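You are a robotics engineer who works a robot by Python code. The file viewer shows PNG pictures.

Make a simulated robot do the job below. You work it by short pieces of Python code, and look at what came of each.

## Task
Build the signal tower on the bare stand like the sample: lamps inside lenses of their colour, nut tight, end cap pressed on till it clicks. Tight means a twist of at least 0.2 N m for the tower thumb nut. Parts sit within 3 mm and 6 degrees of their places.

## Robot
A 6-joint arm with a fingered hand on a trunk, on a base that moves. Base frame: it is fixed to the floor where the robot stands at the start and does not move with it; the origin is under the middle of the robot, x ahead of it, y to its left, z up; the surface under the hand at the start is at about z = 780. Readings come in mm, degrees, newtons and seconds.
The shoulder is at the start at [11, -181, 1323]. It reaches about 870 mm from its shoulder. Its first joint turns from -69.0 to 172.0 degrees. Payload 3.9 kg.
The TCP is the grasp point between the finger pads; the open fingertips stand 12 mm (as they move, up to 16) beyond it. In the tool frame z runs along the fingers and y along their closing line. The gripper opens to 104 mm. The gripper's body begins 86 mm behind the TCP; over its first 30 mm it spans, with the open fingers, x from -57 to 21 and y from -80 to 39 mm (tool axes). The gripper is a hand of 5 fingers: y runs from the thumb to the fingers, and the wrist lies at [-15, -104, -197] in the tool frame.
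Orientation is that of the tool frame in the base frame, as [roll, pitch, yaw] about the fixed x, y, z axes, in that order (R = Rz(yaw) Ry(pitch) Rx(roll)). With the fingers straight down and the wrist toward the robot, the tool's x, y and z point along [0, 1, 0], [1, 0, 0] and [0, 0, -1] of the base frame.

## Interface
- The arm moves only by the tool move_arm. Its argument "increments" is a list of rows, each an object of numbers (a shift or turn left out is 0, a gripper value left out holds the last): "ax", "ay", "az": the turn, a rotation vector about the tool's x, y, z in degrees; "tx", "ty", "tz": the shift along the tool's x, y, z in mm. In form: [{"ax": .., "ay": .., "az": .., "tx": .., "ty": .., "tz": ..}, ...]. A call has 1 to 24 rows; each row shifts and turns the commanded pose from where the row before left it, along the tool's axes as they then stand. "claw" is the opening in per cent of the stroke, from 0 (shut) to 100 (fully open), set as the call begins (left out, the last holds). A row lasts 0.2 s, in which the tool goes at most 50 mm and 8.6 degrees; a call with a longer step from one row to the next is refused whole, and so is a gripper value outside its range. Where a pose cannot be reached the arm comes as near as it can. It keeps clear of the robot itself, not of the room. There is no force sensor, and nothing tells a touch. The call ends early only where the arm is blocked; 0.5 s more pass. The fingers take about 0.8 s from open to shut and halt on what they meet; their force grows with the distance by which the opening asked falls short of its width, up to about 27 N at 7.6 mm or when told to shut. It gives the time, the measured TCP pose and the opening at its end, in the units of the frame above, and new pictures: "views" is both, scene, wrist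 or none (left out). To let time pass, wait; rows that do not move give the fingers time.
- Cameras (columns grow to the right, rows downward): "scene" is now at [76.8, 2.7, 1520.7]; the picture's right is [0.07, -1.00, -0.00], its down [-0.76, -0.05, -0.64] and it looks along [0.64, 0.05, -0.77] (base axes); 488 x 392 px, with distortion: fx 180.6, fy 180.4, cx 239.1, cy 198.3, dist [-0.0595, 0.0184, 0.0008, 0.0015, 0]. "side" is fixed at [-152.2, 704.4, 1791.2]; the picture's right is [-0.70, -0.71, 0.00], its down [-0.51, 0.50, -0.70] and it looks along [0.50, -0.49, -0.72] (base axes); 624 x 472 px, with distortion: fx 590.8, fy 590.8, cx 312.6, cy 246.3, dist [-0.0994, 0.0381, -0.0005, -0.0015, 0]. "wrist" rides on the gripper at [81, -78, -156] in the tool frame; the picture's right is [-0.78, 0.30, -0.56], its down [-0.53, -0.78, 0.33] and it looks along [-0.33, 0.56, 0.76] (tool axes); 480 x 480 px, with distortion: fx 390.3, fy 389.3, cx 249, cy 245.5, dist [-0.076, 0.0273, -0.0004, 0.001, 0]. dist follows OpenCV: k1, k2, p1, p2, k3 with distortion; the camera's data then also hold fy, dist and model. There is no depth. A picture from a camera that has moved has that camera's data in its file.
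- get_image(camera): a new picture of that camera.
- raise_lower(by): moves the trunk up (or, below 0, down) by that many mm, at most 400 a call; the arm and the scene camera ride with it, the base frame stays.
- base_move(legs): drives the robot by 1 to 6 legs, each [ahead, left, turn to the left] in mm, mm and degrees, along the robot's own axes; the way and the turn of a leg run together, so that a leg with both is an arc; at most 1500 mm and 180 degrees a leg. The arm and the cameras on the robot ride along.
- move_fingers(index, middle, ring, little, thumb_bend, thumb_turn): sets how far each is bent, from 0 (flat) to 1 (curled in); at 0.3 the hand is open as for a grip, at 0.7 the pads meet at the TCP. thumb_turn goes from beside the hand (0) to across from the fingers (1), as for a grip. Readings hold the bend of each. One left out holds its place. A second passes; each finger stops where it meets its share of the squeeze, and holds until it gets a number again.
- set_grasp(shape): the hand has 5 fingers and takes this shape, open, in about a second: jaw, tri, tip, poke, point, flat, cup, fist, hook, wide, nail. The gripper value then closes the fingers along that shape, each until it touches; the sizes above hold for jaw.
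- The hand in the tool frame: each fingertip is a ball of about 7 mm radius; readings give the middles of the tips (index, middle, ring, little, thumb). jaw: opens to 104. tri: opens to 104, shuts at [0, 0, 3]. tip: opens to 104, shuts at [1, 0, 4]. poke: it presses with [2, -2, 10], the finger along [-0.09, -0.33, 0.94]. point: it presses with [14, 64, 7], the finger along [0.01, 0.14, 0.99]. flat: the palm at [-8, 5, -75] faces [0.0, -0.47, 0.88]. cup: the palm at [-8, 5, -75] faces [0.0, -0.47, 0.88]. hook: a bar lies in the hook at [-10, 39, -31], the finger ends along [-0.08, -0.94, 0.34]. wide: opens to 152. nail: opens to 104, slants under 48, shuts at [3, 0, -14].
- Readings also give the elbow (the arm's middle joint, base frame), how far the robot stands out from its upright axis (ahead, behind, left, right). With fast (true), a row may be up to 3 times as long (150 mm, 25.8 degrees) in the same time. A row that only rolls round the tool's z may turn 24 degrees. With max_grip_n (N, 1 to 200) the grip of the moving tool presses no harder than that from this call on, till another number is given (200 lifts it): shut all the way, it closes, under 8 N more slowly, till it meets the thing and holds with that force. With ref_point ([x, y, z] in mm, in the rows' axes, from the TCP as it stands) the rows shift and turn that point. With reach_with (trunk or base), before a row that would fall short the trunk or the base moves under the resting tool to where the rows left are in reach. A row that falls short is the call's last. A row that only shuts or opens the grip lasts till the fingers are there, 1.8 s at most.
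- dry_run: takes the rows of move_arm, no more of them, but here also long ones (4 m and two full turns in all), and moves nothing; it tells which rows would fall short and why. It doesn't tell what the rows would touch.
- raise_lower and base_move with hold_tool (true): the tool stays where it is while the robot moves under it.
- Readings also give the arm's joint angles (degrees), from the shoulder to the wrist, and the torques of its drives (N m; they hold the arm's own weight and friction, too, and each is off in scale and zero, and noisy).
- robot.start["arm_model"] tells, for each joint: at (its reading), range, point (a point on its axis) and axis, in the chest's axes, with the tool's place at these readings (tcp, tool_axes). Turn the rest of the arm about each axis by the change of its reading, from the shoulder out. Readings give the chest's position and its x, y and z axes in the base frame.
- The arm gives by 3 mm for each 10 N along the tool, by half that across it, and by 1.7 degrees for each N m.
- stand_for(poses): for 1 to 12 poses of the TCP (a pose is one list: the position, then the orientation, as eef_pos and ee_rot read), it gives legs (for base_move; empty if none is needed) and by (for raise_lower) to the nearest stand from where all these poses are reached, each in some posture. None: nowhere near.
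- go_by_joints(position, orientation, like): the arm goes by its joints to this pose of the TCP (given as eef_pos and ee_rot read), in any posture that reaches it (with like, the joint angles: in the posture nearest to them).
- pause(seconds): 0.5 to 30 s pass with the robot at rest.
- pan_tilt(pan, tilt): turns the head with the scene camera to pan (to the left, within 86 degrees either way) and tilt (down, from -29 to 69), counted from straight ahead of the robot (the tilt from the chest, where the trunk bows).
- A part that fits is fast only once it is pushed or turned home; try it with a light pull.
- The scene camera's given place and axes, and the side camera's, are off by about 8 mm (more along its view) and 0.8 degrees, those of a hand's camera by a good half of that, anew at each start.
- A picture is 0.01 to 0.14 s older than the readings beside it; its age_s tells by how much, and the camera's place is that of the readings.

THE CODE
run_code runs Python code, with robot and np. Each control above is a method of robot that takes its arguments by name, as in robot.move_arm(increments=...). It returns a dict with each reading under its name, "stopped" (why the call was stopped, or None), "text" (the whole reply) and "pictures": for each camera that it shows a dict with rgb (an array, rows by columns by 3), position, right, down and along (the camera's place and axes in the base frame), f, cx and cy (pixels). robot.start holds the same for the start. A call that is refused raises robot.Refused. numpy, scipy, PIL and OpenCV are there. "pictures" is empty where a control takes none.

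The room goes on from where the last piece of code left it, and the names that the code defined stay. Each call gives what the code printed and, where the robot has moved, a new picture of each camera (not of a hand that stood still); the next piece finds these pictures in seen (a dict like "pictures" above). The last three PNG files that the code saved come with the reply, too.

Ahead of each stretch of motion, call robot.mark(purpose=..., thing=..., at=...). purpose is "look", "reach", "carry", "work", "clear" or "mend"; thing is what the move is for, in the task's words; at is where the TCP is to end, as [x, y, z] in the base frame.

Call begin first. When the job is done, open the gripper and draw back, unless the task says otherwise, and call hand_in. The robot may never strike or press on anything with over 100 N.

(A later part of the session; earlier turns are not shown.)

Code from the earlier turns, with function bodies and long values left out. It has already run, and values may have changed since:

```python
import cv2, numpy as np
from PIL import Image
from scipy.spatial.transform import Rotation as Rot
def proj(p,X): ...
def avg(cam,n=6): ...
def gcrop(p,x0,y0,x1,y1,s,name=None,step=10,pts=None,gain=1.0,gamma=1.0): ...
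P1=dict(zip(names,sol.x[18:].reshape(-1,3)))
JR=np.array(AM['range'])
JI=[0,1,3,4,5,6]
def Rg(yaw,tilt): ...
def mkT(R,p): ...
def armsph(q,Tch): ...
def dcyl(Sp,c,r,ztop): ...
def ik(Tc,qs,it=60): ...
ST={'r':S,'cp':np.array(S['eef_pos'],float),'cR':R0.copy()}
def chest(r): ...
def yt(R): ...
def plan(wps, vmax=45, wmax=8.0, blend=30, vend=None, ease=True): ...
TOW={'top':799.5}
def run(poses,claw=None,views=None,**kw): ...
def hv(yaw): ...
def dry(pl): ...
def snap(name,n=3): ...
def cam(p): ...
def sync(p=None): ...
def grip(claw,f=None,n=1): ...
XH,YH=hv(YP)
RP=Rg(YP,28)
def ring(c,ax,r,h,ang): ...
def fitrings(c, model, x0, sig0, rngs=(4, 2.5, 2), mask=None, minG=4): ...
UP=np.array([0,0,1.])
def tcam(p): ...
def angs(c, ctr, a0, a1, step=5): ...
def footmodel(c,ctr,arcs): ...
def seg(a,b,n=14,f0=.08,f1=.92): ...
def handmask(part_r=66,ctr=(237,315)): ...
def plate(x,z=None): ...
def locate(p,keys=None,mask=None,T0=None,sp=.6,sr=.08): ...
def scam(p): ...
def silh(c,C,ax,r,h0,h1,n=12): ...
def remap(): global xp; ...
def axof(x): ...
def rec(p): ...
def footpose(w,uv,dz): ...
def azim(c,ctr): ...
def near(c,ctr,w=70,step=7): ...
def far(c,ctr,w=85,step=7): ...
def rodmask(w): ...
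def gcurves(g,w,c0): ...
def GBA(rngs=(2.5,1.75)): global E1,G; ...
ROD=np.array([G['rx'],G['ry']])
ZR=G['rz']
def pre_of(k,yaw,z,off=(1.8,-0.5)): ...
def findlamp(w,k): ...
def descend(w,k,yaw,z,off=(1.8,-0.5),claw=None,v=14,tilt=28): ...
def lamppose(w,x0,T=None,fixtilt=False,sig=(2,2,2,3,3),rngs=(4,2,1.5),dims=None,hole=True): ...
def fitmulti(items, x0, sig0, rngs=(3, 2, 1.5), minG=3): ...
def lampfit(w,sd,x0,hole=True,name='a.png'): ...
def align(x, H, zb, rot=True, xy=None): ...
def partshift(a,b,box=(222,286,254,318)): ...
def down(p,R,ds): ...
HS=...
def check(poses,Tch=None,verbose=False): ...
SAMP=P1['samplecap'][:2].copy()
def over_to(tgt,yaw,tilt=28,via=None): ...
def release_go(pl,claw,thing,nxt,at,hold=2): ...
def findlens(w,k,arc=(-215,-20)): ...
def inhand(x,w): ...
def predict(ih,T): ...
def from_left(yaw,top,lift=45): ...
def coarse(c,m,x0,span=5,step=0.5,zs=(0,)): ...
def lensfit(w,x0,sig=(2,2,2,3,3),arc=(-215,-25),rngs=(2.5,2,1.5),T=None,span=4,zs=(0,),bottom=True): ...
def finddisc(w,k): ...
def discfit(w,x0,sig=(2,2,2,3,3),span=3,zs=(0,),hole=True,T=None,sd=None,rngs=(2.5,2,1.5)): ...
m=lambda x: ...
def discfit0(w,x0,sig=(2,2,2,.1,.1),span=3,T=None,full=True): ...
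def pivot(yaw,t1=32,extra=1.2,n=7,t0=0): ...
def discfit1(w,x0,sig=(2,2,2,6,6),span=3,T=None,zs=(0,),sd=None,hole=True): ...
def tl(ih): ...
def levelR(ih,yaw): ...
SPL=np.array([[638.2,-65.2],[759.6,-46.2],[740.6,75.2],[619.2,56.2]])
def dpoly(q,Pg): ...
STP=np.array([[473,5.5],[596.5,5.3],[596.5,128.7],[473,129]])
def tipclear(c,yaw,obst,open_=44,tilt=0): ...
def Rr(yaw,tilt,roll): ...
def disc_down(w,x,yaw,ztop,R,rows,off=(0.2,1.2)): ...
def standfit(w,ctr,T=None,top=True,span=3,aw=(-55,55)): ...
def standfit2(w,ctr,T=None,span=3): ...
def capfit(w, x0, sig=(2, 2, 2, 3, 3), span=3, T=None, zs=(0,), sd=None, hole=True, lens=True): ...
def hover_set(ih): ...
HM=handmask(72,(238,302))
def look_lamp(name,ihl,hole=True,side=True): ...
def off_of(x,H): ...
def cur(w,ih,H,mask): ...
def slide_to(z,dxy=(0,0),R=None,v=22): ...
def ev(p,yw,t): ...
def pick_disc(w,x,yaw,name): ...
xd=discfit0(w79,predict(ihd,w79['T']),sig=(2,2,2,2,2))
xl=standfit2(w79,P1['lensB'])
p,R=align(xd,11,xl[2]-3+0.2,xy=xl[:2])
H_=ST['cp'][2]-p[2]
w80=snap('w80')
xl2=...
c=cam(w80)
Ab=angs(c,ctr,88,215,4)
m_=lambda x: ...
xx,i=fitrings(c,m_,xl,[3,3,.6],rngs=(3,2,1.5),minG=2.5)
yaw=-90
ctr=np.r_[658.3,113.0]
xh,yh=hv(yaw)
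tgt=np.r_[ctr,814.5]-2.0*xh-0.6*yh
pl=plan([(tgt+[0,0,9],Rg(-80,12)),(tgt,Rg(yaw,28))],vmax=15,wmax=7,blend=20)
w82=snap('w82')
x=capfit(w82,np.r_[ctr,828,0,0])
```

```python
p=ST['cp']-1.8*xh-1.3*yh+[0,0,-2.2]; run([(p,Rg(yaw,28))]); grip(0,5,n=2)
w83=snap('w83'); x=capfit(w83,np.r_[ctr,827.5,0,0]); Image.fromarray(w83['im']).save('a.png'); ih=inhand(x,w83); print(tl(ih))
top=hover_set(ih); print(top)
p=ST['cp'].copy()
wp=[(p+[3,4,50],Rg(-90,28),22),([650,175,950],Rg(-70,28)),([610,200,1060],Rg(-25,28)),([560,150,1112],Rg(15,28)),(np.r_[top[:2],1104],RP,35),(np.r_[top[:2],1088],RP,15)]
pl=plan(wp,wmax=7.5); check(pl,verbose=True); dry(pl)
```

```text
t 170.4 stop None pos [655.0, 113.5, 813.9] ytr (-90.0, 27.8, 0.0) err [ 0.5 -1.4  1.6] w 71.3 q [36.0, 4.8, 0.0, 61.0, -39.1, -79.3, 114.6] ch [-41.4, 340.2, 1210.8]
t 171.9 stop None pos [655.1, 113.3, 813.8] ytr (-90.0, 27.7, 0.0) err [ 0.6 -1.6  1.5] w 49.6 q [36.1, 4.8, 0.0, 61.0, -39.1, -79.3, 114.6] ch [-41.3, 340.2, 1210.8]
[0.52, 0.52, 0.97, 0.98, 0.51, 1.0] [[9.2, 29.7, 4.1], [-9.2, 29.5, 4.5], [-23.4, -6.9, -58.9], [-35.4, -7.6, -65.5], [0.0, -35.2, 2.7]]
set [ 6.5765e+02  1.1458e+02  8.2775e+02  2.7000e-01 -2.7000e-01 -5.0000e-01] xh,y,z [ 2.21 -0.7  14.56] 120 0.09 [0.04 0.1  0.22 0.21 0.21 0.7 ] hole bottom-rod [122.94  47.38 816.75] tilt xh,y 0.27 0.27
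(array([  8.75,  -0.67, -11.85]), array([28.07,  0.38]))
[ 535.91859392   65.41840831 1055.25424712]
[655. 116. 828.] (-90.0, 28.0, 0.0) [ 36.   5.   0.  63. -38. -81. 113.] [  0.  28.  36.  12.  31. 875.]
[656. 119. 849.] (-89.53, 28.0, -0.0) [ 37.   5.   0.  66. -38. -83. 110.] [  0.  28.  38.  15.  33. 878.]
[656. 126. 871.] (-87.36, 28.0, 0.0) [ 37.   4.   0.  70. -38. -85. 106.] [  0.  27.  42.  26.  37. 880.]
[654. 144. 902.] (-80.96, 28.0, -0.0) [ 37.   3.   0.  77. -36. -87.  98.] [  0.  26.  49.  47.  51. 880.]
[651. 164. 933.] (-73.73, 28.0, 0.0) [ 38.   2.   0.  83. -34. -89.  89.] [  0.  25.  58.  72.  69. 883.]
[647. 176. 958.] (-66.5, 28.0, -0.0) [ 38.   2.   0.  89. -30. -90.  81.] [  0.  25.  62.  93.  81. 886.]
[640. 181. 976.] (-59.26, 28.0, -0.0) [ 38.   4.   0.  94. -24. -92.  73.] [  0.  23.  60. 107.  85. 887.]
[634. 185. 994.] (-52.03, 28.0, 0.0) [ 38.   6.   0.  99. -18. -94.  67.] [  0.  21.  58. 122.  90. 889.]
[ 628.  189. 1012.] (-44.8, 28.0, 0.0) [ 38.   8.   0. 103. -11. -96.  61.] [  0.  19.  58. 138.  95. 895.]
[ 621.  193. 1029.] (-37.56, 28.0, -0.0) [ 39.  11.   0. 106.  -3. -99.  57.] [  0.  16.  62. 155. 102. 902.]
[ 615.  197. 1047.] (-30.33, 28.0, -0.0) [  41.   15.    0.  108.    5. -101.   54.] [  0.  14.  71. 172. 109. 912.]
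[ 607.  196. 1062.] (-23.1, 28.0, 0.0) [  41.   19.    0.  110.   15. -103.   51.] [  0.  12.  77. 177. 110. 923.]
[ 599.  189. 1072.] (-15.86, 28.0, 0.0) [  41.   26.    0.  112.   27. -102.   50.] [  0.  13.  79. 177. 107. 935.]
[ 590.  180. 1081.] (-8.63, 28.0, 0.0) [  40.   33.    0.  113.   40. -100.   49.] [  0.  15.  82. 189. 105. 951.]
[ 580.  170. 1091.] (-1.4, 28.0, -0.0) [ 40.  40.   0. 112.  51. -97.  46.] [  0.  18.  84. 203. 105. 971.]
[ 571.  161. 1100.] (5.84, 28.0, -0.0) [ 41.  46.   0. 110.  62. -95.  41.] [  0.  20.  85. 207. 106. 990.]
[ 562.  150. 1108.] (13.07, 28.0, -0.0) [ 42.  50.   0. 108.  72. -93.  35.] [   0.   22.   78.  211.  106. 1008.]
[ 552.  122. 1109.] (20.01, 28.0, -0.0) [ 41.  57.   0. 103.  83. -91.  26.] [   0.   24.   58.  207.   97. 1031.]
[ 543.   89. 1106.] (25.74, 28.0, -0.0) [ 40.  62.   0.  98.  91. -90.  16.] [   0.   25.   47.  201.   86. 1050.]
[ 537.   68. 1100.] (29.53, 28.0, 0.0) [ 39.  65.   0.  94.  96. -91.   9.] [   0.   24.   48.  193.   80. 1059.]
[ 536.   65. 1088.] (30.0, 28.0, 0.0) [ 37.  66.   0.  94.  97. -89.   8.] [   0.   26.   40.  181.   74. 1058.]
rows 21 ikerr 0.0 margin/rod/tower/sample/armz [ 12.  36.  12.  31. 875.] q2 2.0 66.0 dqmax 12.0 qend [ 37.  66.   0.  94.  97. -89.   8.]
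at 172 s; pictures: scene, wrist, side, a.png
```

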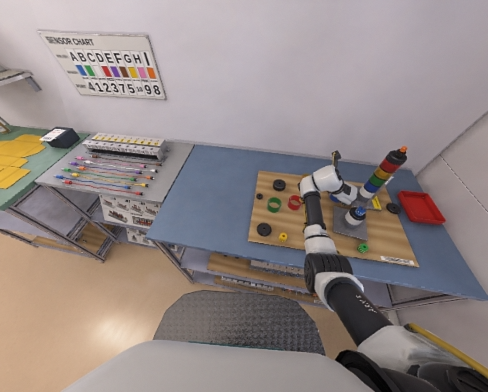

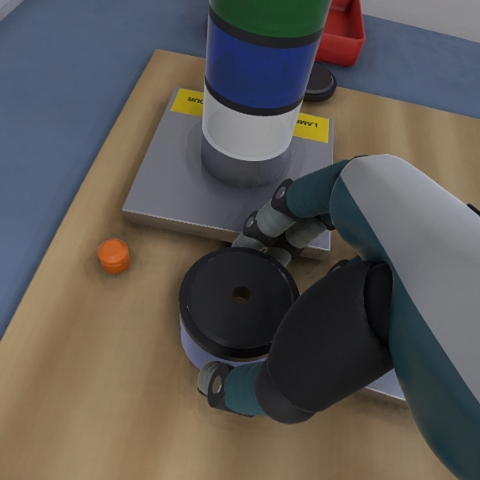

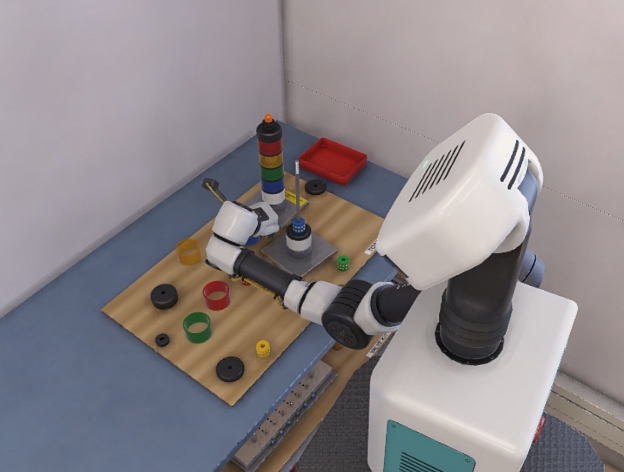

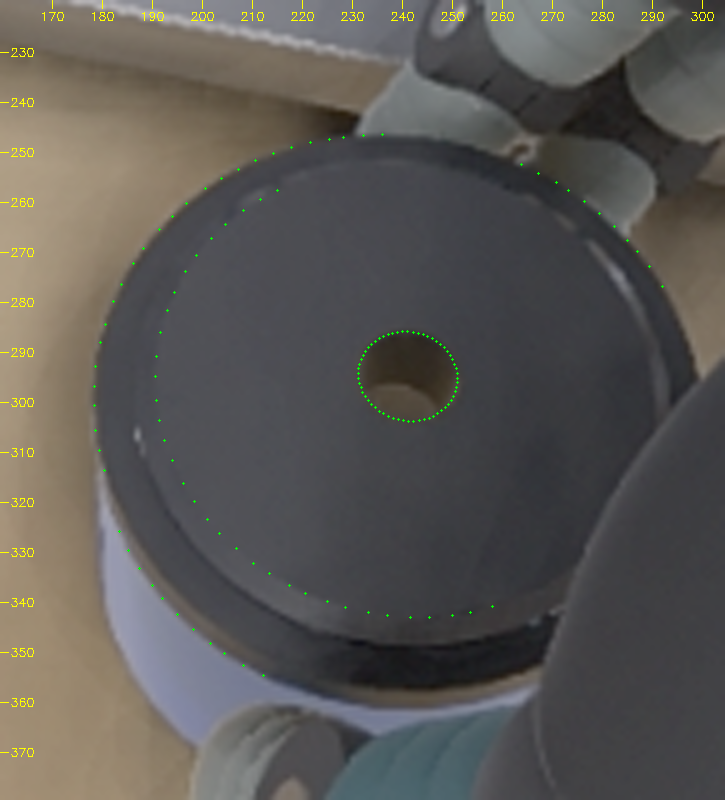

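```python
wp=wp[:-1]+[(top+[0,0,0.5],RP,18)]
pl=plan(wp,wmax=7.5); check(pl); dry(pl)
robot.mark(purpose='carry',thing='blue lens with its disc',at=[float(top[0]),float(top[1]),888.7])
run(pl)
def look_set(name,ih,hole=True):
    w=snap(name); locate(w,mask=HM); rec(w); x=capfit(w,predict(ih,w['TL']),hole=hole); Image.fromarray(w['im']).save('a.png'); return w,x,inhand(x,w)
w84,x,ih2=look_set('w84',ih); print(tl(ih),tl(ih2))
```

```text
rows 22 ikerr 0.0 margin/rod/tower/sample/armz [ 12.  33.  12.  31. 875.] q2 2.0 67.0 dqmax 13.0 qend [ 31.  67.   0.  94.  98. -84.   5.]
t 176.8 stop None pos [535.7, 63.8, 1056.5] ytr (29.75, 27.9, -0.09) err [-0.2 -1.6  0.7] w 49.2 q [32.1, 66.1, 0.0, 94.8, 96.8, -84.8, 6.1] ch [-43.6, 338.0, 1211.5]
locate [ 0.26  0.27  0.82 -0.03  0.07 -0.11] n 252 med 0.06 sd [0.23 0.16 0.19] -> [ 536.34   64.47 1056.36]
bias [ 535.9   65.4 1055.8] [ 0.42 -0.94  0.6 ] rot [-0.01 -0.06 -0.09] [10.42, 13.46, -0.23, 1.98, -0.25, 0.62, -0.12]
set [ 5.34160e+02  6.62400e+01  1.07065e+03 -4.50000e-01  8.20000e-01
 -5.00000e-01] xh,y,z [ 2.62 -1.01 14.3 ] 131 0.12 [0.07 0.07 0.21 0.22 0.2  0.7 ] hole bottom-rod [-4.20000e-01 -1.17000e+00  1.05966e+03] tilt xh,y 0.93 0.02
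(array([  8.75,  -0.67, -11.85]), array([28.07,  0.38])) (array([  9.02,  -1.  , -11.4 ]), array([28.89,  0.07]))
at 177 s; pictures: scene, wrist, side, a.png
```

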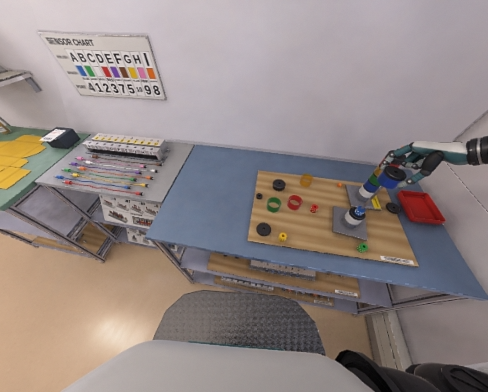

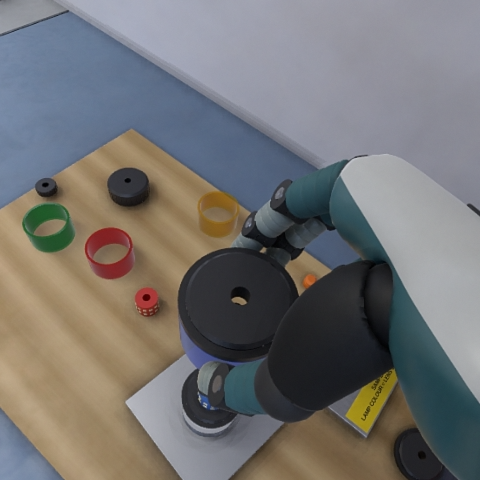

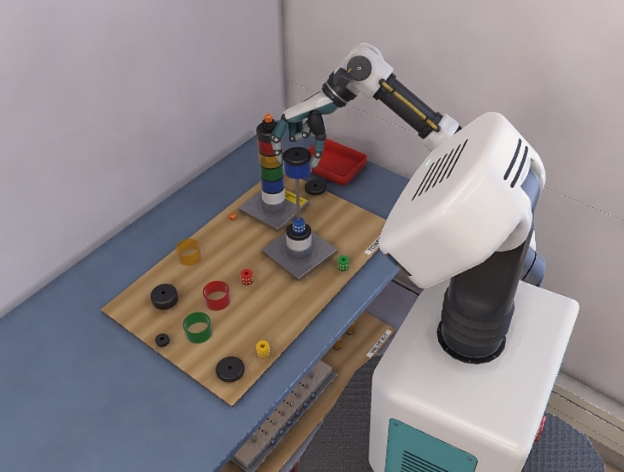

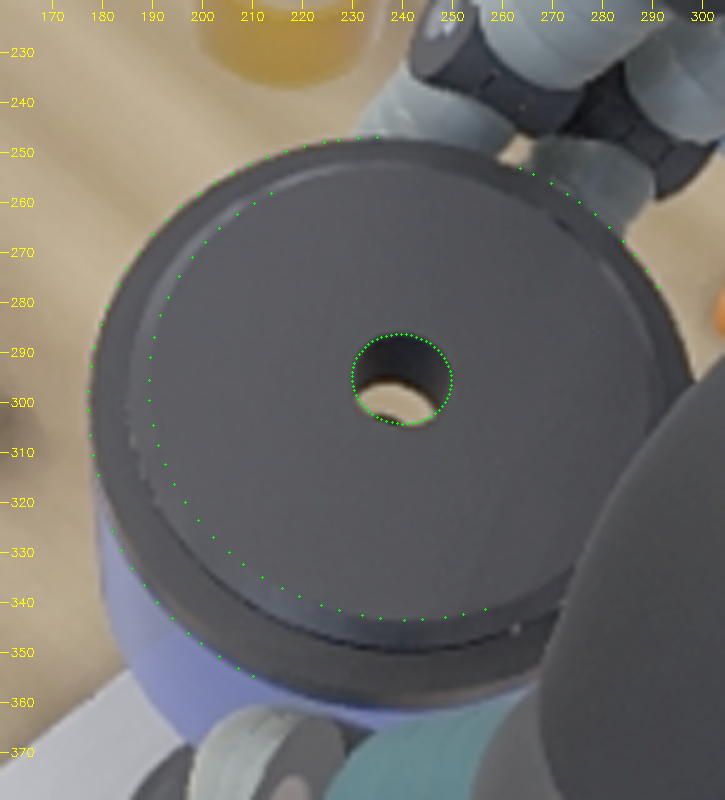

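```python
def goto_axis(x,H,zb,fr,k=0.75):
    p,_=align(x,H,zb,rot=False); p[:2]=ST['cp'][:2]+k*(p[:2]-ST['cp'][:2]); H_=ST['cp'][2]-p[2]
    return run(down(p,ST['cR'],[-H_*f for f in fr]))
ih=ih2
goto_axis(x,11,ZR-6,[.85,.68,.52,.3,0],k=.85)
w85,x,ih2=look_set('w85',ih,hole=False); print(tl(ih2))
if abs(ih2[0][2]-ih[0][2])<1.5:
    goto_axis(x,11,1027.5,[.85,.55,.2,0]); w86,x,ih3=look_set('w86',ih2,hole=False); print(tl(ih3))
    Image.fromarray(np.hstack([w85['im'],w86['im']])).save('a.png')
```

```text
t 178.2 stop None pos [535.7, 66.1, 1045.1] ytr (29.75, 27.9, -0.09) err [-0.6 -0.3  0.2] w 48.8 q [30.1, 66.1, 0.0, 95.1, 96.7, -83.1, 5.4] ch [-43.6, 338.2, 1211.5]
locate [-0.87  0.16  0.59  0.02 -0.01 -0.07] n 254 med 0.06 sd [0.21 0.15 0.17] -> [ 536.41   65.69 1044.95]
bias [ 536.3   66.4 1044.9] [ 0.13 -0.72  0.03] rot [-0.06 -0.04 -0.14] [9.99, 14.16, -0.65, 2.84, -0.13, 0.79, -0.02]
set [ 5.3451e+02  6.7250e+01  1.0592e+03  1.3300e+00 -1.1000e+00 -5.0000e-01] xh,y,z [ 2.29 -0.87 14.25] 81 0.1 [0.09 0.12 0.32 0.27 0.22 0.7 ] hole bottom-rod [-4.1000e-01  2.0000e-01  1.0482e+03] tilt xh,y -1.62 0.6
(array([  8.7 ,  -0.87, -11.52]), array([26.31,  0.61]))
t 179.3 stop None pos [536.8, 65.9, 1024.8] ytr (29.75, 27.9, -0.09) err [ 0.2 -0.4  0.6] w 49.9 q [27.3, 65.9, 0.0, 95.0, 96.5, -80.7, 3.9] ch [-43.5, 338.2, 1211.5]
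locate [-0.53  0.25 -0.01 -0.01  0.04 -0.11] n 259 med 0.07 sd [0.19 0.13 0.16] -> [ 536.91   66.3  1025.12]
bias [ 536.6   66.3 1024.2] [0.33 0.03 0.9 ] rot [ 0.01 -0.08 -0.13] [9.36, 14.46, -0.47, 2.73, -0.07, 0.73, -0.08]
set [ 5.34800e+02  6.71100e+01  1.03879e+03  2.30000e-01 -1.94000e+00
 -5.00000e-01] xh,y,z [ 1.76 -1.43 13.67] 80 0.1 [0.09 0.13 0.34 0.31 0.24 0.7 ] hole bottom-rod [9.00000e-02 2.30000e-01 1.02779e+03] tilt xh,y -1.8 -0.76
(array([  7.97,  -1.41, -11.25]), array([26.17, -0.69]))
at 179 s; pictures: scene, wrist, side, a.png
```

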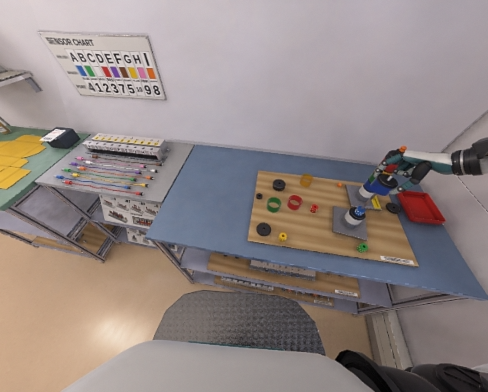

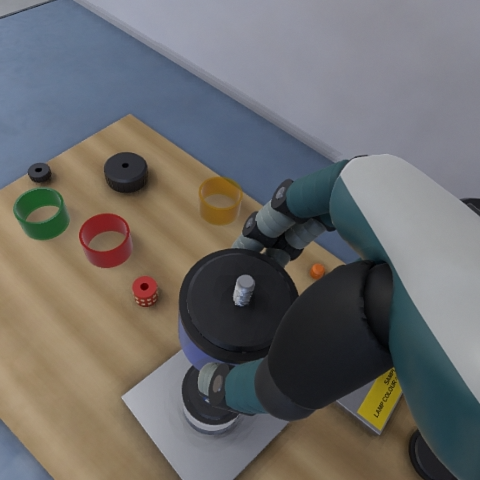

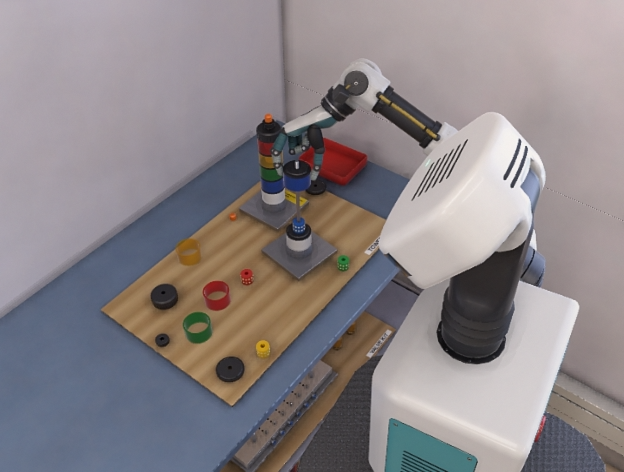

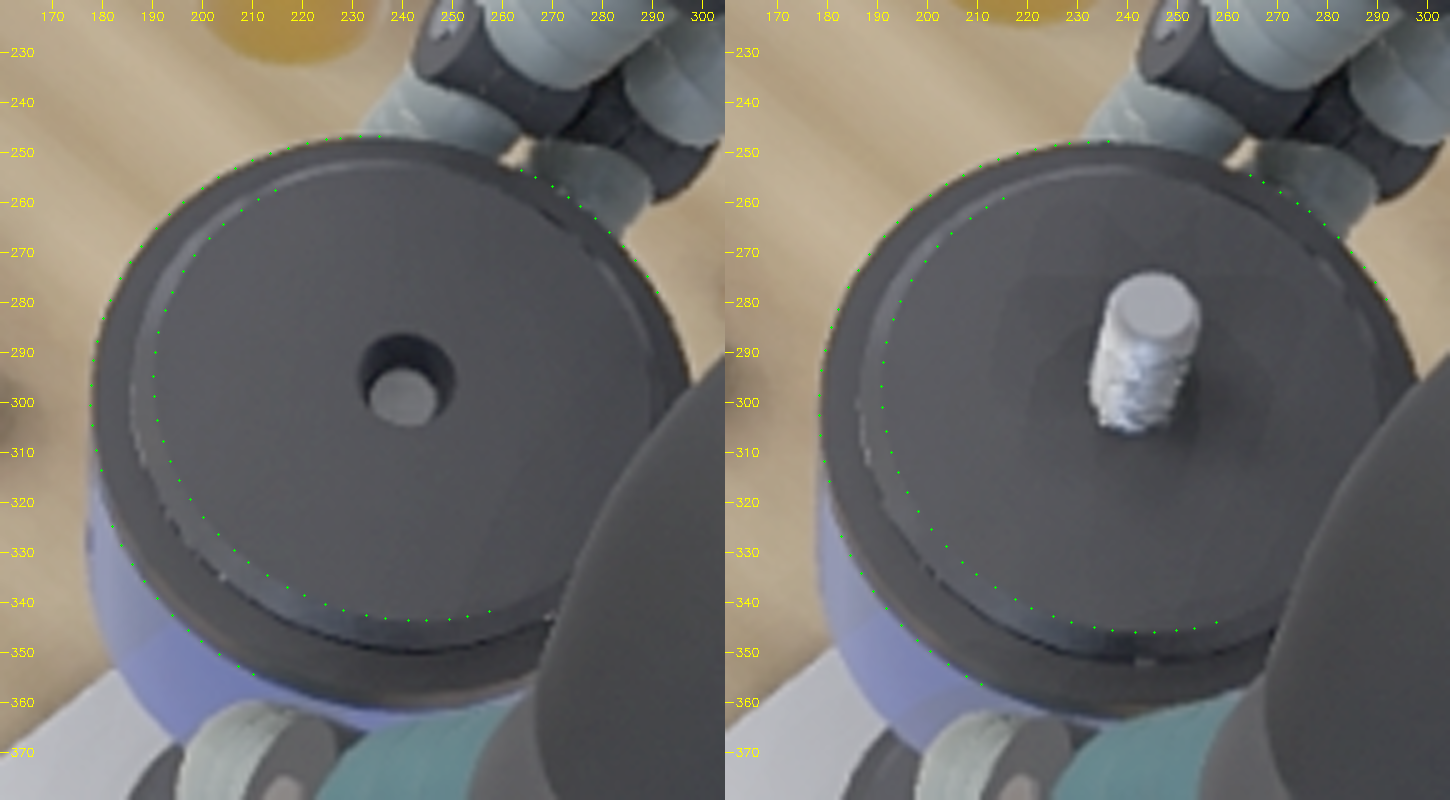

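```python
run(down(ST['cp']+[-0.1,-0.2,0],RP,[2,4,6.5,10,15]))
w87,x,ih4=look_set('w87',ih3,hole=False); print(tl(ih4))
if abs(ih4[0][2]-ih3[0][2])<1.5:
    p,_=align(x,11,903.3-11+6.5,rot=False); p[:2]=ST['cp'][:2]+0.6*(p[:2]-ST['cp'][:2])
    pl=plan([(p,RP)],vmax=22); check(pl); run(pl)
    w88,x,ih5=look_set('w88',ih4,hole=False); print(tl(ih5))
    sd=avg('side',6); cs=scam(sd); u=proj(cs,np.r_[ROD,880])[0].astype(int)
    Image.fromarray(np.hstack([w88['im'],gcrop(sd,u[0]-30,u[1]-25,u[0]+30,u[1]+25,16,gamma=.7)])).save('a.png')
```

```text
t 180.8 stop None pos [537.5, 63.8, 1009.6] ytr (29.75, 27.9, -0.09) err [ 1.  -2.3  0.4] w 49.9 q [25.6, 65.3, 0.0, 94.5, 96.0, -79.3, 2.5] ch [-43.5, 338.2, 1211.5]
locate [ 0.19  0.34  0.25 -0.04  0.03 -0.01] n 255 med 0.07 sd [0.17 0.12 0.15] -> [ 537.68   65.22 1009.71]
bias [ 536.5   66.1 1009.2] [ 1.2  -0.84  0.5 ] rot [ 0.   -0.05 -0.15] [9.73, 14.62, -0.29, 3.88, -0.12, 0.69, 0.05]
set [ 5.35300e+02  6.64900e+01  1.02322e+03  2.30000e-01 -2.02000e+00
 -5.00000e-01] xh,y,z [ 2.28 -1.43 13.5 ] 76 0.08 [0.09 0.13 0.34 0.33 0.23 0.7 ] hole bottom-rod [ 6.00000e-01 -3.80000e-01  1.01222e+03] tilt xh,y -1.86 -0.8
(array([  8.35,  -1.42, -10.85]), array([26.11, -0.76]))
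rows 6 ikerr 0.0 margin/rod/tower/sample/armz [ 37.  16.   8.  54. 979.] q2 56.0 65.0 dqmax 2.0 qend [ 18.  56.   0.  88.  90. -74.  -8.]
t 182.5 stop None pos [535.7, 66.1, 896.8] ytr (29.75, 27.9, -0.09) err [-0.4 -0.2  1. ] w 48.6 q [17.0, 57.4, 0.0, 89.5, 90.3, -72.6, -7.3] ch [-43.5, 338.3, 1211.5]
locate [ 0.15  0.5   0.21 -0.07  0.03 -0.15] n 227 med 0.07 sd [0.08 0.05 0.11] -> [535.28  66.43 896.75]
bias [536.1  66.3 895.8] [-0.84  0.14  0.96] rot [-0.02 -0.1  -0.12] [9.17, 13.76, -0.6, 4.07, -0.05, 0.52, 0.01]
set [ 5.3419e+02  6.7290e+01  9.1099e+02  1.3400e+00 -8.9000e-01 -5.0000e-01] xh,y,z [ 1.29 -0.52 14.24] 68 0.12 [0.14 0.17 0.45 0.36 0.24 0.7 ] hole bottom-rod [-7.3000e-01  2.0000e-01  8.9999e+02] tilt xh,y -1.44 0.72
(array([  7.81,  -0.5 , -11.98]), array([26.49,  0.79]))
at 182 s; pictures: scene, wrist, side, a.png
```

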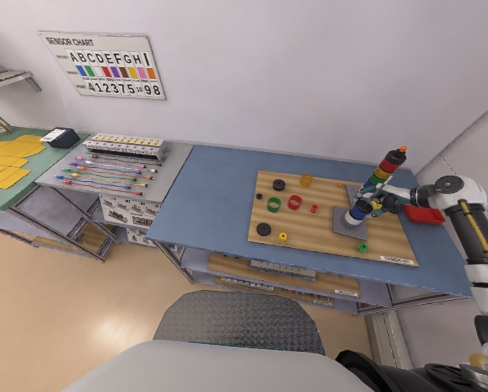

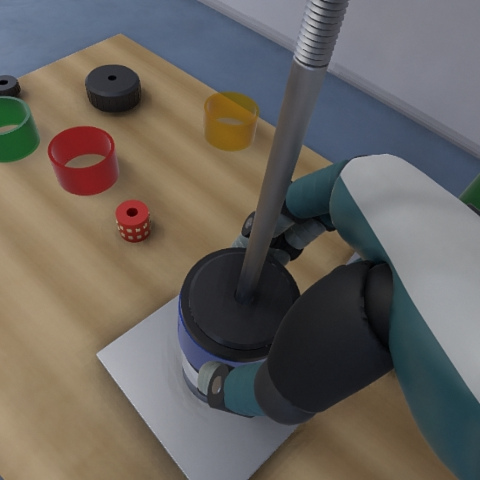

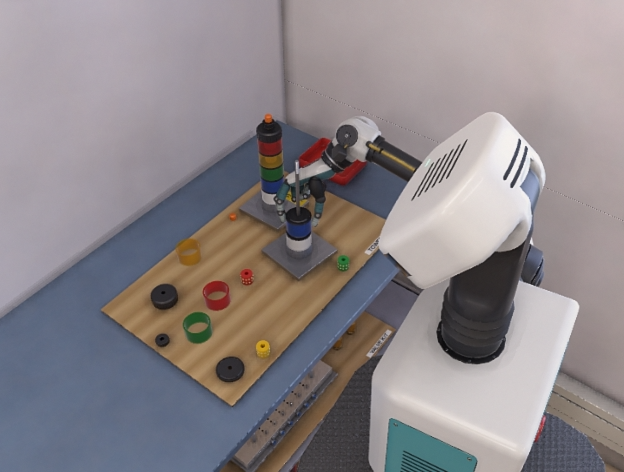

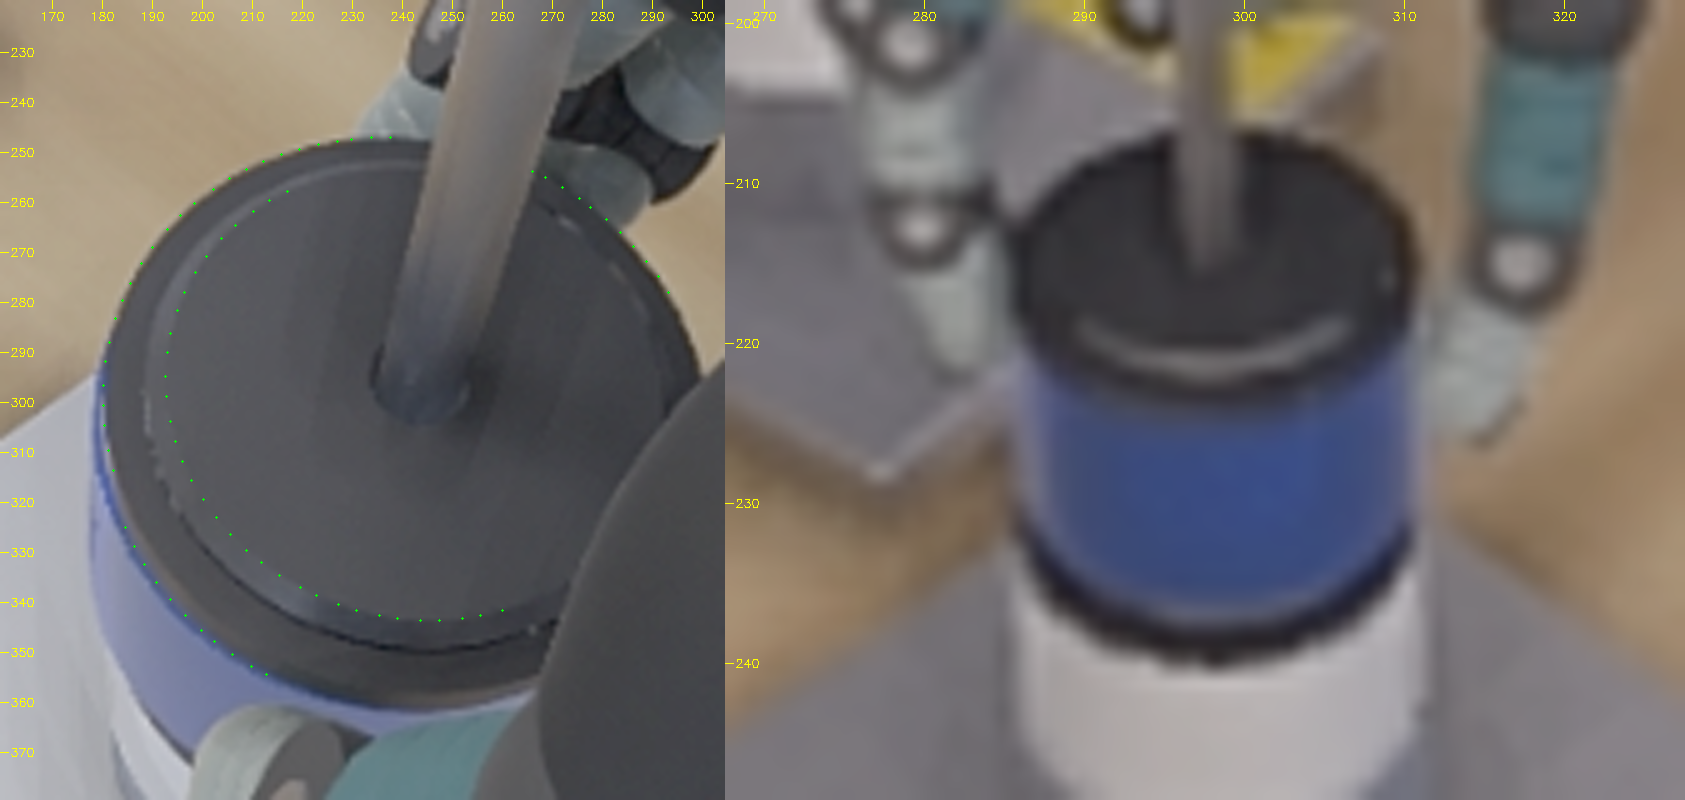

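```python
run(down(ST['cp']+[1.2,-0.7,0],RP,[3,6.2,8.5]))
robot.mark(purpose='clear',thing='blue lens',at=[float(v) for v in ST['cp']])
grip(74)
def look_seat(name,zt):
    w=snap(name); locate(w,mask=HM); rec(w); x=capfit(w,np.r_[ROD,zt,0,0],hole=False)
    sd=avg('side',6); cs=scam(sd); u=proj(cs,np.r_[ROD,zt-22])[0].astype(int)
    Image.fromarray(np.hstack([w['im'],gcrop(sd,u[0]-30,u[1]-25,u[0]+30,u[1]+25,16,gamma=.7)])).save('a.png'); return w,x
w89,x=look_seat('w89',903.3)
Tch=chest(ST['r']); print(P1['lampG'])
for yw in range(-90,31,15): print(yw,ev(pre_of('lampG',yw,808),yw,28),ev(pre_of('lampG',yw,860),yw,28),tipclear(P1['lampG'],yw,[],open_=30,tilt=28))
```

```text
t 183.3 stop None pos [538.2, 65.2, 887.7] ytr (29.75, 27.9, -0.09) err [ 0.9 -0.4  0.4] w 48.4 q [17.6, 56.1, 0.0, 88.1, 89.3, -73.0, -8.5] ch [-43.7, 338.3, 1211.5]
t 184.9 stop None pos [537.5, 64.1, 887.5] ytr (29.75, 27.9, -0.09) err [ 0.2 -1.5  0.2] w 76.7 q [17.6, 56.0, 0.0, 88.0, 89.2, -73.0, -8.6] ch [-43.7, 338.4, 1211.5]
[0.4, 0.4, 0.96, 0.97, 0.41, 0.99] [[9.0, 46.4, 4.3], [-7.8, 46.3, 3.9], [-24.3, -6.4, -56.0], [-36.0, -8.9, -63.2], [0.1, -46.8, 3.3]]
locate [ 0.29  0.21  0.21 -0.04  0.05 -0.06] n 212 med 0.07 sd [0.08 0.05 0.11] -> [537.49  65.5  887.91]
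bias [537.3  65.6 887.3] [ 0.17 -0.09  0.62] rot [-0.01 -0.09 -0.15] [9.97, 13.97, -0.35, 4.01, -0.1, 0.49, 0.05]
set [ 5.3406e+02  6.7170e+01  9.0257e+02 -1.0000e-02 -2.3000e-01 -5.0000e-01] xh,y,z [ 3.16 -2.15 14.66] 77 0.08 [0.09 0.12 0.31 0.27 0.22 0.7 ] hole bottom-rod [-6.0000e-01 -4.0000e-02  8.9157e+02] tilt xh,y -0.19 -0.12
[434.96061816  26.06621218 813.34646635]
-90 ([-8.0, 18.0, 0.0, 114.0, -26.0, -92.0, 116.0], [23.0, 55.0, 210.0, 33.0]) ([-5.0, 22.0, 0.0, 122.0, -23.0, -101.0, 113.0], [14.0, 55.0, 210.0, 40.0]) [24, 39, 29]
-75 ([-16.0, 28.0, 0.0, 119.0, -17.0, -82.0, 113.0], [25.0, 73.0, 198.0, 61.0]) ([-15.0, 35.0, 0.0, 127.0, -10.0, -91.0, 114.0], [17.0, 73.0, 198.0, 83.0]) [16, 32, 37]
-60 ([-26.0, 42.0, 0.0, 121.0, -7.0, -68.0, 115.0], [23.0, 67.0, 187.0, 77.0]) None [9, 24, 45]
-45 ([-40.0, 64.0, 0.0, 119.0, -5.0, -49.0, 129.0], [16.0, 55.0, 178.0, 75.0]) None [4, 16, 52]
-30 None None [1, 9, 57]
-15 None None [0, 4, 60]
0 None None [1, 1, 61]
15 ([-38.0, 97.0, 0.0, 96.0, 163.0, -18.0, -47.0], [-17.0, 19.0, 157.0, 123.0]) None [4, 0, 60]
30 ([-17.0, 76.0, 0.0, 94.0, 119.0, -44.0, -28.0], [4.0, 13.0, 157.0, 124.0]) None [9, 1, 57]
at 185 s; pictures: scene, wrist, side, a.png
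```

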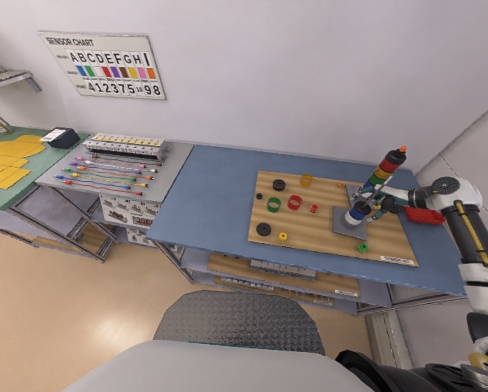

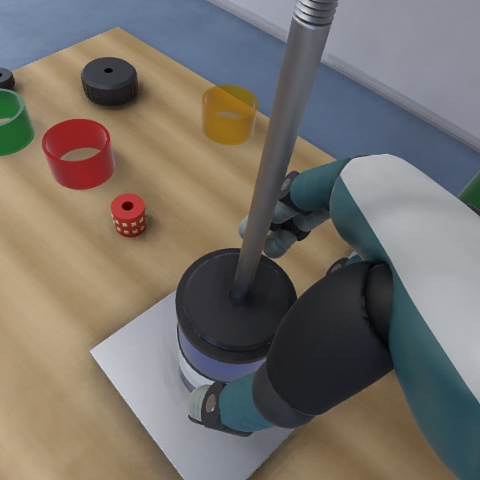

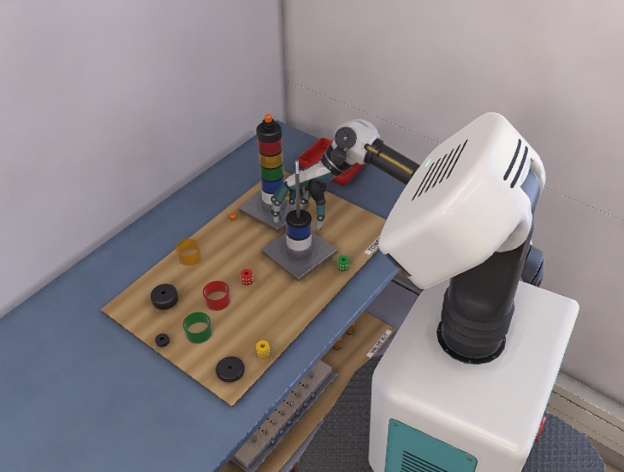

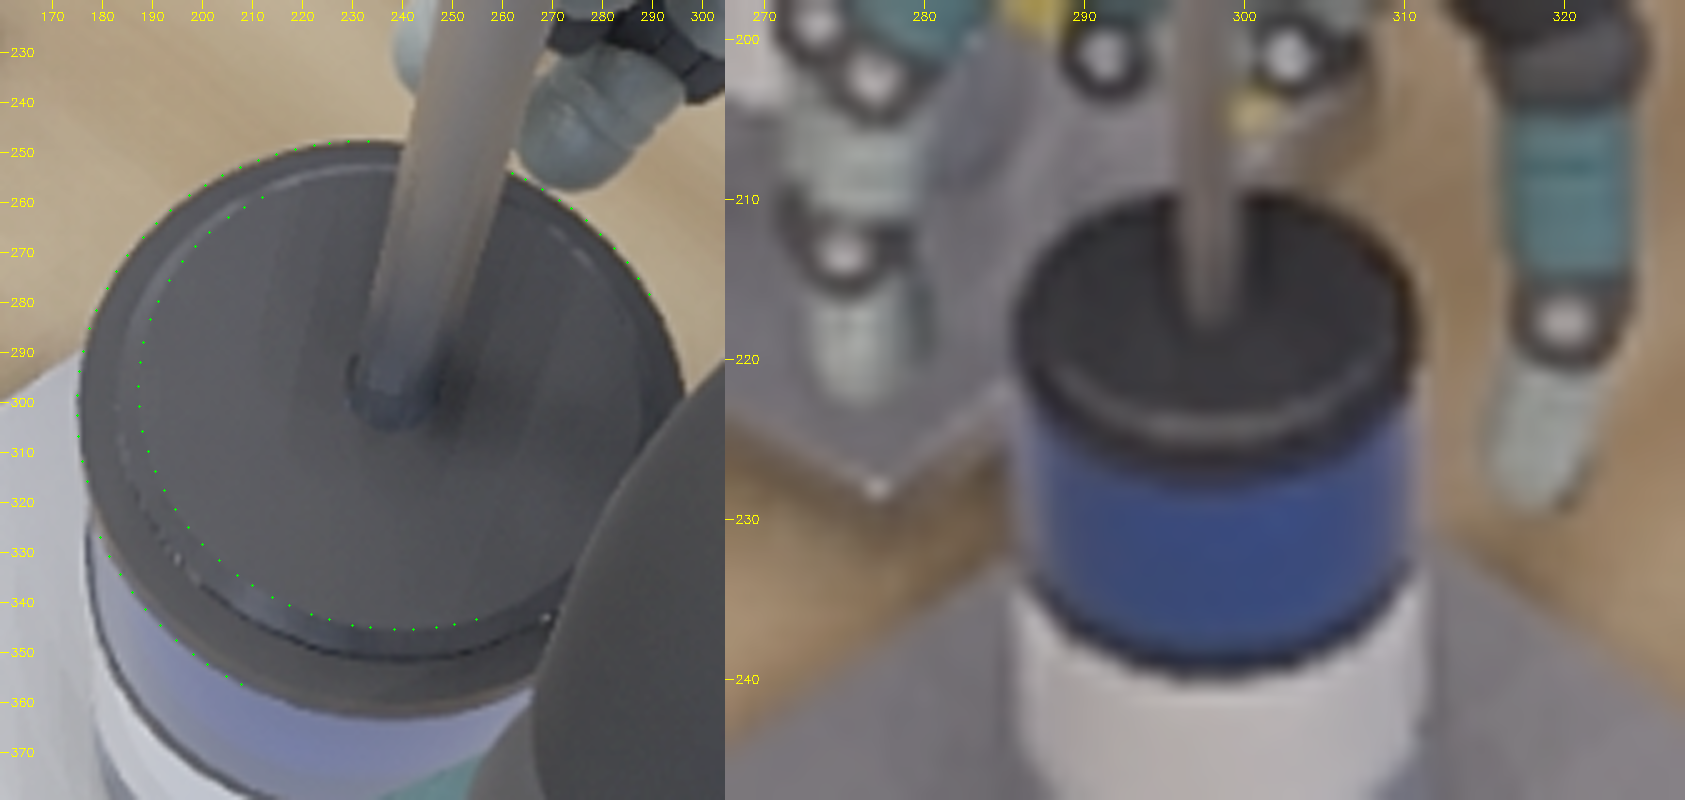

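```python
TOW['top']=903.3
import time, io, contextlib
def pathq(wps,p0,R0,q0,Tch,step=30):
    P=[p0]+[np.array(w[0],float) for w in wps]; Rs=[R0]+[w[1] for w in wps]; q=np.array(q0,float); out=[]; Q=[q]; Ti=np.linalg.inv(Tch); L=0
    for i in range(len(wps)):
        rv=Rot.from_matrix(Rs[i+1]@Rs[i].T).as_rotvec(); d=max(np.linalg.norm(P[i+1]-P[i]),np.degrees(np.linalg.norm(rv))*5.5); L+=d+.25*np.linalg.norm(P[i+1]-P[i]); n=max(1,int(np.ceil(d/step)))
        for s in np.arange(1,n+1)/n:
            p=P[i]+s*(P[i+1]-P[i]); R=Rot.from_rotvec(rv*s).as_matrix()@Rs[i]
            q,e=ik(Ti@mkT(R,p),q,12); A,H=armsph(q,Tch); AH=np.vstack([A,H]); Q.append(q)
            mar=min((q-JR[:,0])[[0,1,4,5,6]].min(),(JR[:,1]-q)[JI].min(),q[3]-10)
            out.append([e,mar,dcyl(AH,ROD,4,1056),dcyl(AH,ROD,28,TOW['top']),dcyl(AH,SAMP,29,1062),(A[:,2]-A[:,3]).min(),q[1],np.linalg.norm(p[:2]-ROD)-4 if p[2]<1090 else 99,p[2]])
    return np.array(out),np.array(Q),L
def search(pre,post,x0,sg,p0=None,R0=None,q0=None,Tch=None,part=0,zmin=850,it=250,tl_=None,seed=0,q2max=72,q2min=-4):
    p0=ST['cp'] if p0 is None else p0; R0=ST['cR'] if R0 is None else R0; q0=ST['r']['joint angles'] if q0 is None else q0; Tch=chest(ST['r']) if Tch is None else Tch
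    rng=np.random.default_rng(seed); mk=lambda X:pre+[(v[:3],Rg(v[3],v[4])) for v in X]+post
    def cost(X):
        o,Q,L=pathq(mk(X),p0,R0,q0,Tch,45); h=lambda v:np.clip(v,0,None).max()
        pen=h(o[:,0]-.5)*3+h(12-o[:,1])*3+h(16-o[:,2])*3+h(8-o[:,3])*3+h(24-o[:,4])*3+h(o[:,6]-q2max)*3+h(q2min-o[:,6])*3+h(np.abs(np.diff(Q,axis=0)).max()-16)*3+h(zmin-X[:,2])
        if part: pen+=h(part-o[:-1,7][o[:-1,8]<1085])*3
        return L+10*pen+.3*np.abs(np.diff(Q,axis=0)).sum(),pen
    X=np.array(x0,float); c,pen=cost(X); s=1
    for k in range(it):
        Y=X+rng.normal(size=X.shape)*np.array(sg)*s*(rng.random(X.shape)<.5); c2,p2=cost(Y)
        if c2<c: X,c,pen=Y,c2,p2; s=min(1.5,s*1.3)
        else: s=max(.15,s*.96)
    print('cost',round(c),'pen',round(pen,1),X.round().tolist()); return mk(X.round())
t0=time.time(); yaw=-80; tgt=pre_of('lampG',yaw,850)
pre=[(ST['cp']-55*XH+[0,0,8],RP,25)]; post=[(tgt,Rg(yaw,28),25)]
wpG=search(pre,post,[[540,-40,920,-20,28],[480,-20,890,-65,28]],[20,20,20,12,0]); print(time.time()-t0)
pl=plan(wpG); check(pl,verbose=True); dry(pl)
```

```text
cost 883 pen 0.0 [[562.0, -9.0, 853.0, -37.0, 28.0], [519.0, -9.0, 851.0, -63.0, 28.0]]
8.453781127929688
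[545.  52. 890.] (30.0, 28.0, 0.0) [ 22.  55.   0.  82.  89. -76. -12.] [  0.  39.  33.  11.  45. 975.]
[557.  30. 893.] (29.43, 28.0, -0.0) [ 26.  54.   0.  75.  88. -79. -16.] [  0.  36.  45.  21.  38. 978.]
[565.  16. 892.] (24.0, 28.0, 0.0) [ 25.  55.   0.  75.  88. -75. -13.] [  0.  40.  57.  33.  27. 982.]
[564.  12. 887.] (16.17, 28.0, 0.0) [ 17.  59.   0.  81.  88. -66.  -4.] [  0.  49.  55.  31.  28. 989.]
[564.   9. 882.] (8.35, 28.0, -0.0) [ 10.  62.   0.  87.  85. -56.   7.] [  0.  57.  52.  28.  31. 993.]
[564.   6. 877.] (0.52, 28.0, 0.0) [  4.  64.   0.  92.  79. -48.  20.] [  0.  52.  50.  26.  32. 991.]
[563.   3. 872.] (-7.3, 28.0, 0.0) [ -2.  65.   0.  96.  69. -43.  35.] [  0.  48.  44.  23.  36. 991.]
[563.  -0. 867.] (-15.12, 28.0, -0.0) [ -6.  65.   0.  99.  57. -40.  51.] [  0.  45.  38.  19.  42. 977.]
[563.  -3. 862.] (-22.95, 28.0, -0.0) [ -7.  62.   0. 101.  45. -42.  65.] [  0.  43.  31.  16.  44. 957.]
[562.  -6. 857.] (-30.77, 28.0, 0.0) [ -7.  59.   0. 102.  34. -46.  76.] [  0.  42.  24.  13.  49. 941.]
[558.  -9. 853.] (-38.6, 28.0, 0.0) [ -7.  56.   0. 104.  25. -51.  85.] [  0.  40.  18.  11.  58. 929.]
[546.  -9. 852.] (-46.42, 28.0, -0.0) [ -9.  54.   0. 107.  17. -57.  95.] [  0.  37.  18.   9.  74. 920.]
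[533.  -9. 852.] (-54.24, 28.0, -0.0) [ -9.  50.   0. 110.  11. -65. 102.] [  0.  34.  20.  10.  92. 915.]
[517.  -7. 851.] (-62.06, 28.0, 0.0) [ -9.  46.   0. 113.   4. -73. 108.] [  0.  31.  26.  13. 112. 912.]
[494.   1. 851.] (-67.96, 28.0, 0.0) [-10.  42.   0. 116.  -1. -80. 111.] [  0.  28.  42.  24. 137. 897.]
[471.  10. 850.] (-72.47, 28.0, 0.0) [-11.  38.   0. 120.  -6. -85. 113.] [  0.  24.  60.  40. 160. 880.]
[449.  19. 850.] (-76.98, 28.0, 0.0) [-12.  32.   0. 123. -12. -90. 113.] [  0.  21.  79.  58. 185. 862.]
[433.  25. 850.] (-80.0, 28.0, 0.0) [-12.  28.   0. 124. -16. -93. 113.] [  0.  20.  92.  71. 202. 850.]
rows 18 ikerr 0.0 margin/rod/tower/sample/armz [ 20.  18.   9.  27. 850.] q2 28.0 65.0 dqmax 16.0 qend [-12.  28.   0. 124. -16. -93. 113.]
at 185 s; pictures: scene, wrist, side
```

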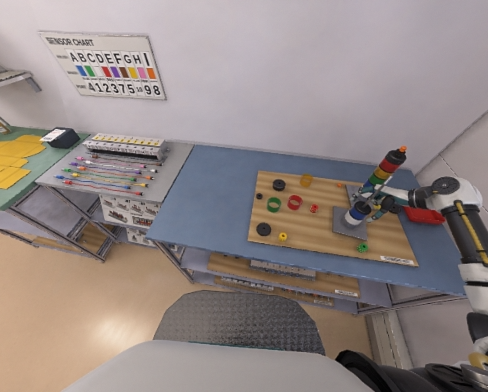

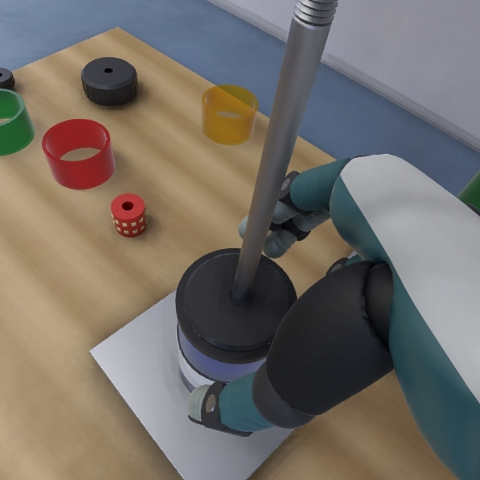

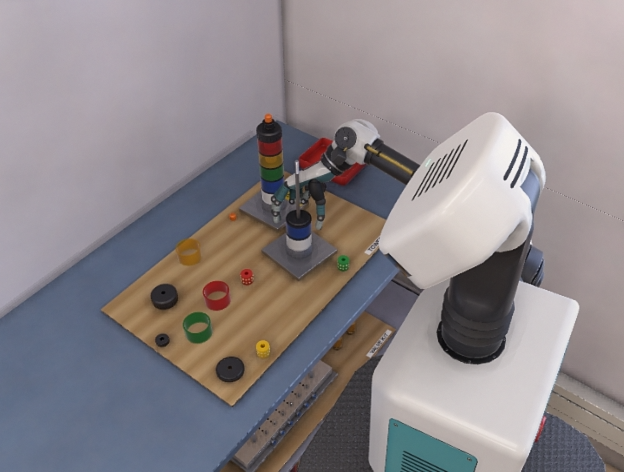

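```python
print(HS.round().tolist())
wpG=pre+[([565,-32,872],Rg(-30,28)),([510,-30,860],Rg(-63,28))]+post
pl=plan(wpG); o=check(pl); print(o[:,2:5].round().T); dry(pl)
assert o[2:,3].min()>18 and o[:,4].min()>20 and o[:,1].min()>12
robot.mark(purpose='reach',thing='green lamp',at=[float(v) for v in pre_of('lampG',yaw,808)])
run(pl)
w90=snap('w90'); i=findlamp(w90,'lampG'); gcrop(w90,170,260,300,400,6,'a.png',pts=i['fit'])
```

```text
[[-15.0, -104.0, -197.0, 36.0], [-15.0, -90.0, -179.0, 36.0], [-15.0, -77.0, -161.0, 36.0], [-15.0, -64.0, -143.0, 36.0], [-15.0, -50.0, -125.0, 36.0], [0.0, -45.0, -115.0, 22.0], [0.0, -25.0, -103.0, 22.0], [0.0, -5.0, -92.0, 22.0], [0.0, 15.0, -80.0, 22.0], [-35.0, -45.0, -115.0, 22.0], [-35.0, -25.0, -103.0, 22.0], [-35.0, -5.0, -92.0, 22.0], [-35.0, 15.0, -80.0, 22.0], [81.0, -78.0, -156.0, 26.0], [50.0, -85.0, -165.0, 22.0], [8.0, 25.0, -75.0, 11.0], [8.0, 35.0, -63.0, 11.0], [9.0, 44.0, -50.0, 11.0], [9.0, 54.0, -38.0, 11.0], [9.0, 54.0, -38.0, 9.0], [9.0, 52.0, -28.0, 9.0], [9.0, 50.0, -17.0, 9.0], [9.0, 48.0, -6.0, 9.0], [9.0, 46.0, 4.0, 9.0], [-9.0, 54.0, -38.0, 9.0], [-9.0, 52.0, -28.0, 9.0], [-9.0, 50.0, -17.0, 9.0], [-9.0, 48.0, -6.0, 9.0], [-9.0, 46.0, 4.0, 9.0], [-45.0, 25.0, -75.0, 11.0], [-44.0, 26.0, -62.0, 11.0], [-43.0, 27.0, -48.0, 11.0], [-42.0, 28.0, -35.0, 11.0], [-27.0, 30.0, -30.0, 10.0], [-26.0, 21.0, -36.0, 10.0], [-26.0, 12.0, -42.0, 10.0], [-26.0, 2.0, -49.0, 10.0], [-25.0, -7.0, -55.0, 10.0], [0.0, -35.0, -90.0, 15.0], [0.0, -40.0, -75.0, 15.0], [0.0, -45.0, -60.0, 15.0], [0.0, -50.0, -45.0, 15.0], [0.0, -50.0, -45.0, 9.0], [0.0, -49.0, -33.0, 9.0], [0.0, -48.0, -21.0, 9.0], [0.0, -47.0, -9.0, 9.0], [0.0, -46.0, 3.0, 9.0]]
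rows 18 ikerr 0.0 margin/rod/tower/sample/armz [ 20.  33.  11.  27. 850.] q2 28.0 70.0 dqmax 17.0 qend [-12.  28.   0. 124. -16. -93. 113.]
[[ 33.  45.  60.  61.  61.  60.  56.  52.  47.  42.  39.  37.  37.  40.
   49.  63.  80.  92.]
 [ 11.  21.  36.  37.  37.  38.  38.  38.  38.  37.  34.  33.  33.  33.
   37.  46.  60.  71.]
 [ 45.  39.  27.  28.  30.  34.  41.  44.  50.  60.  76.  92. 110. 129.
  148. 167. 187. 202.]]
t 189.7 stop None pos [435.8, 26.5, 849.9] ytr (-80.05, 27.9, 0.09) err [ 2.5  1.2 -0.1] w 76.7 q [-10.8, 26.9, 0.0, 124.1, -17.0, -93.5, 111.3] ch [-45.6, 338.6, 1210.7]
lampG [433.66  25.53] [-1.3 -0.5] 45 0.26
at 190 s; pictures: scene, wrist, side, a.png
```

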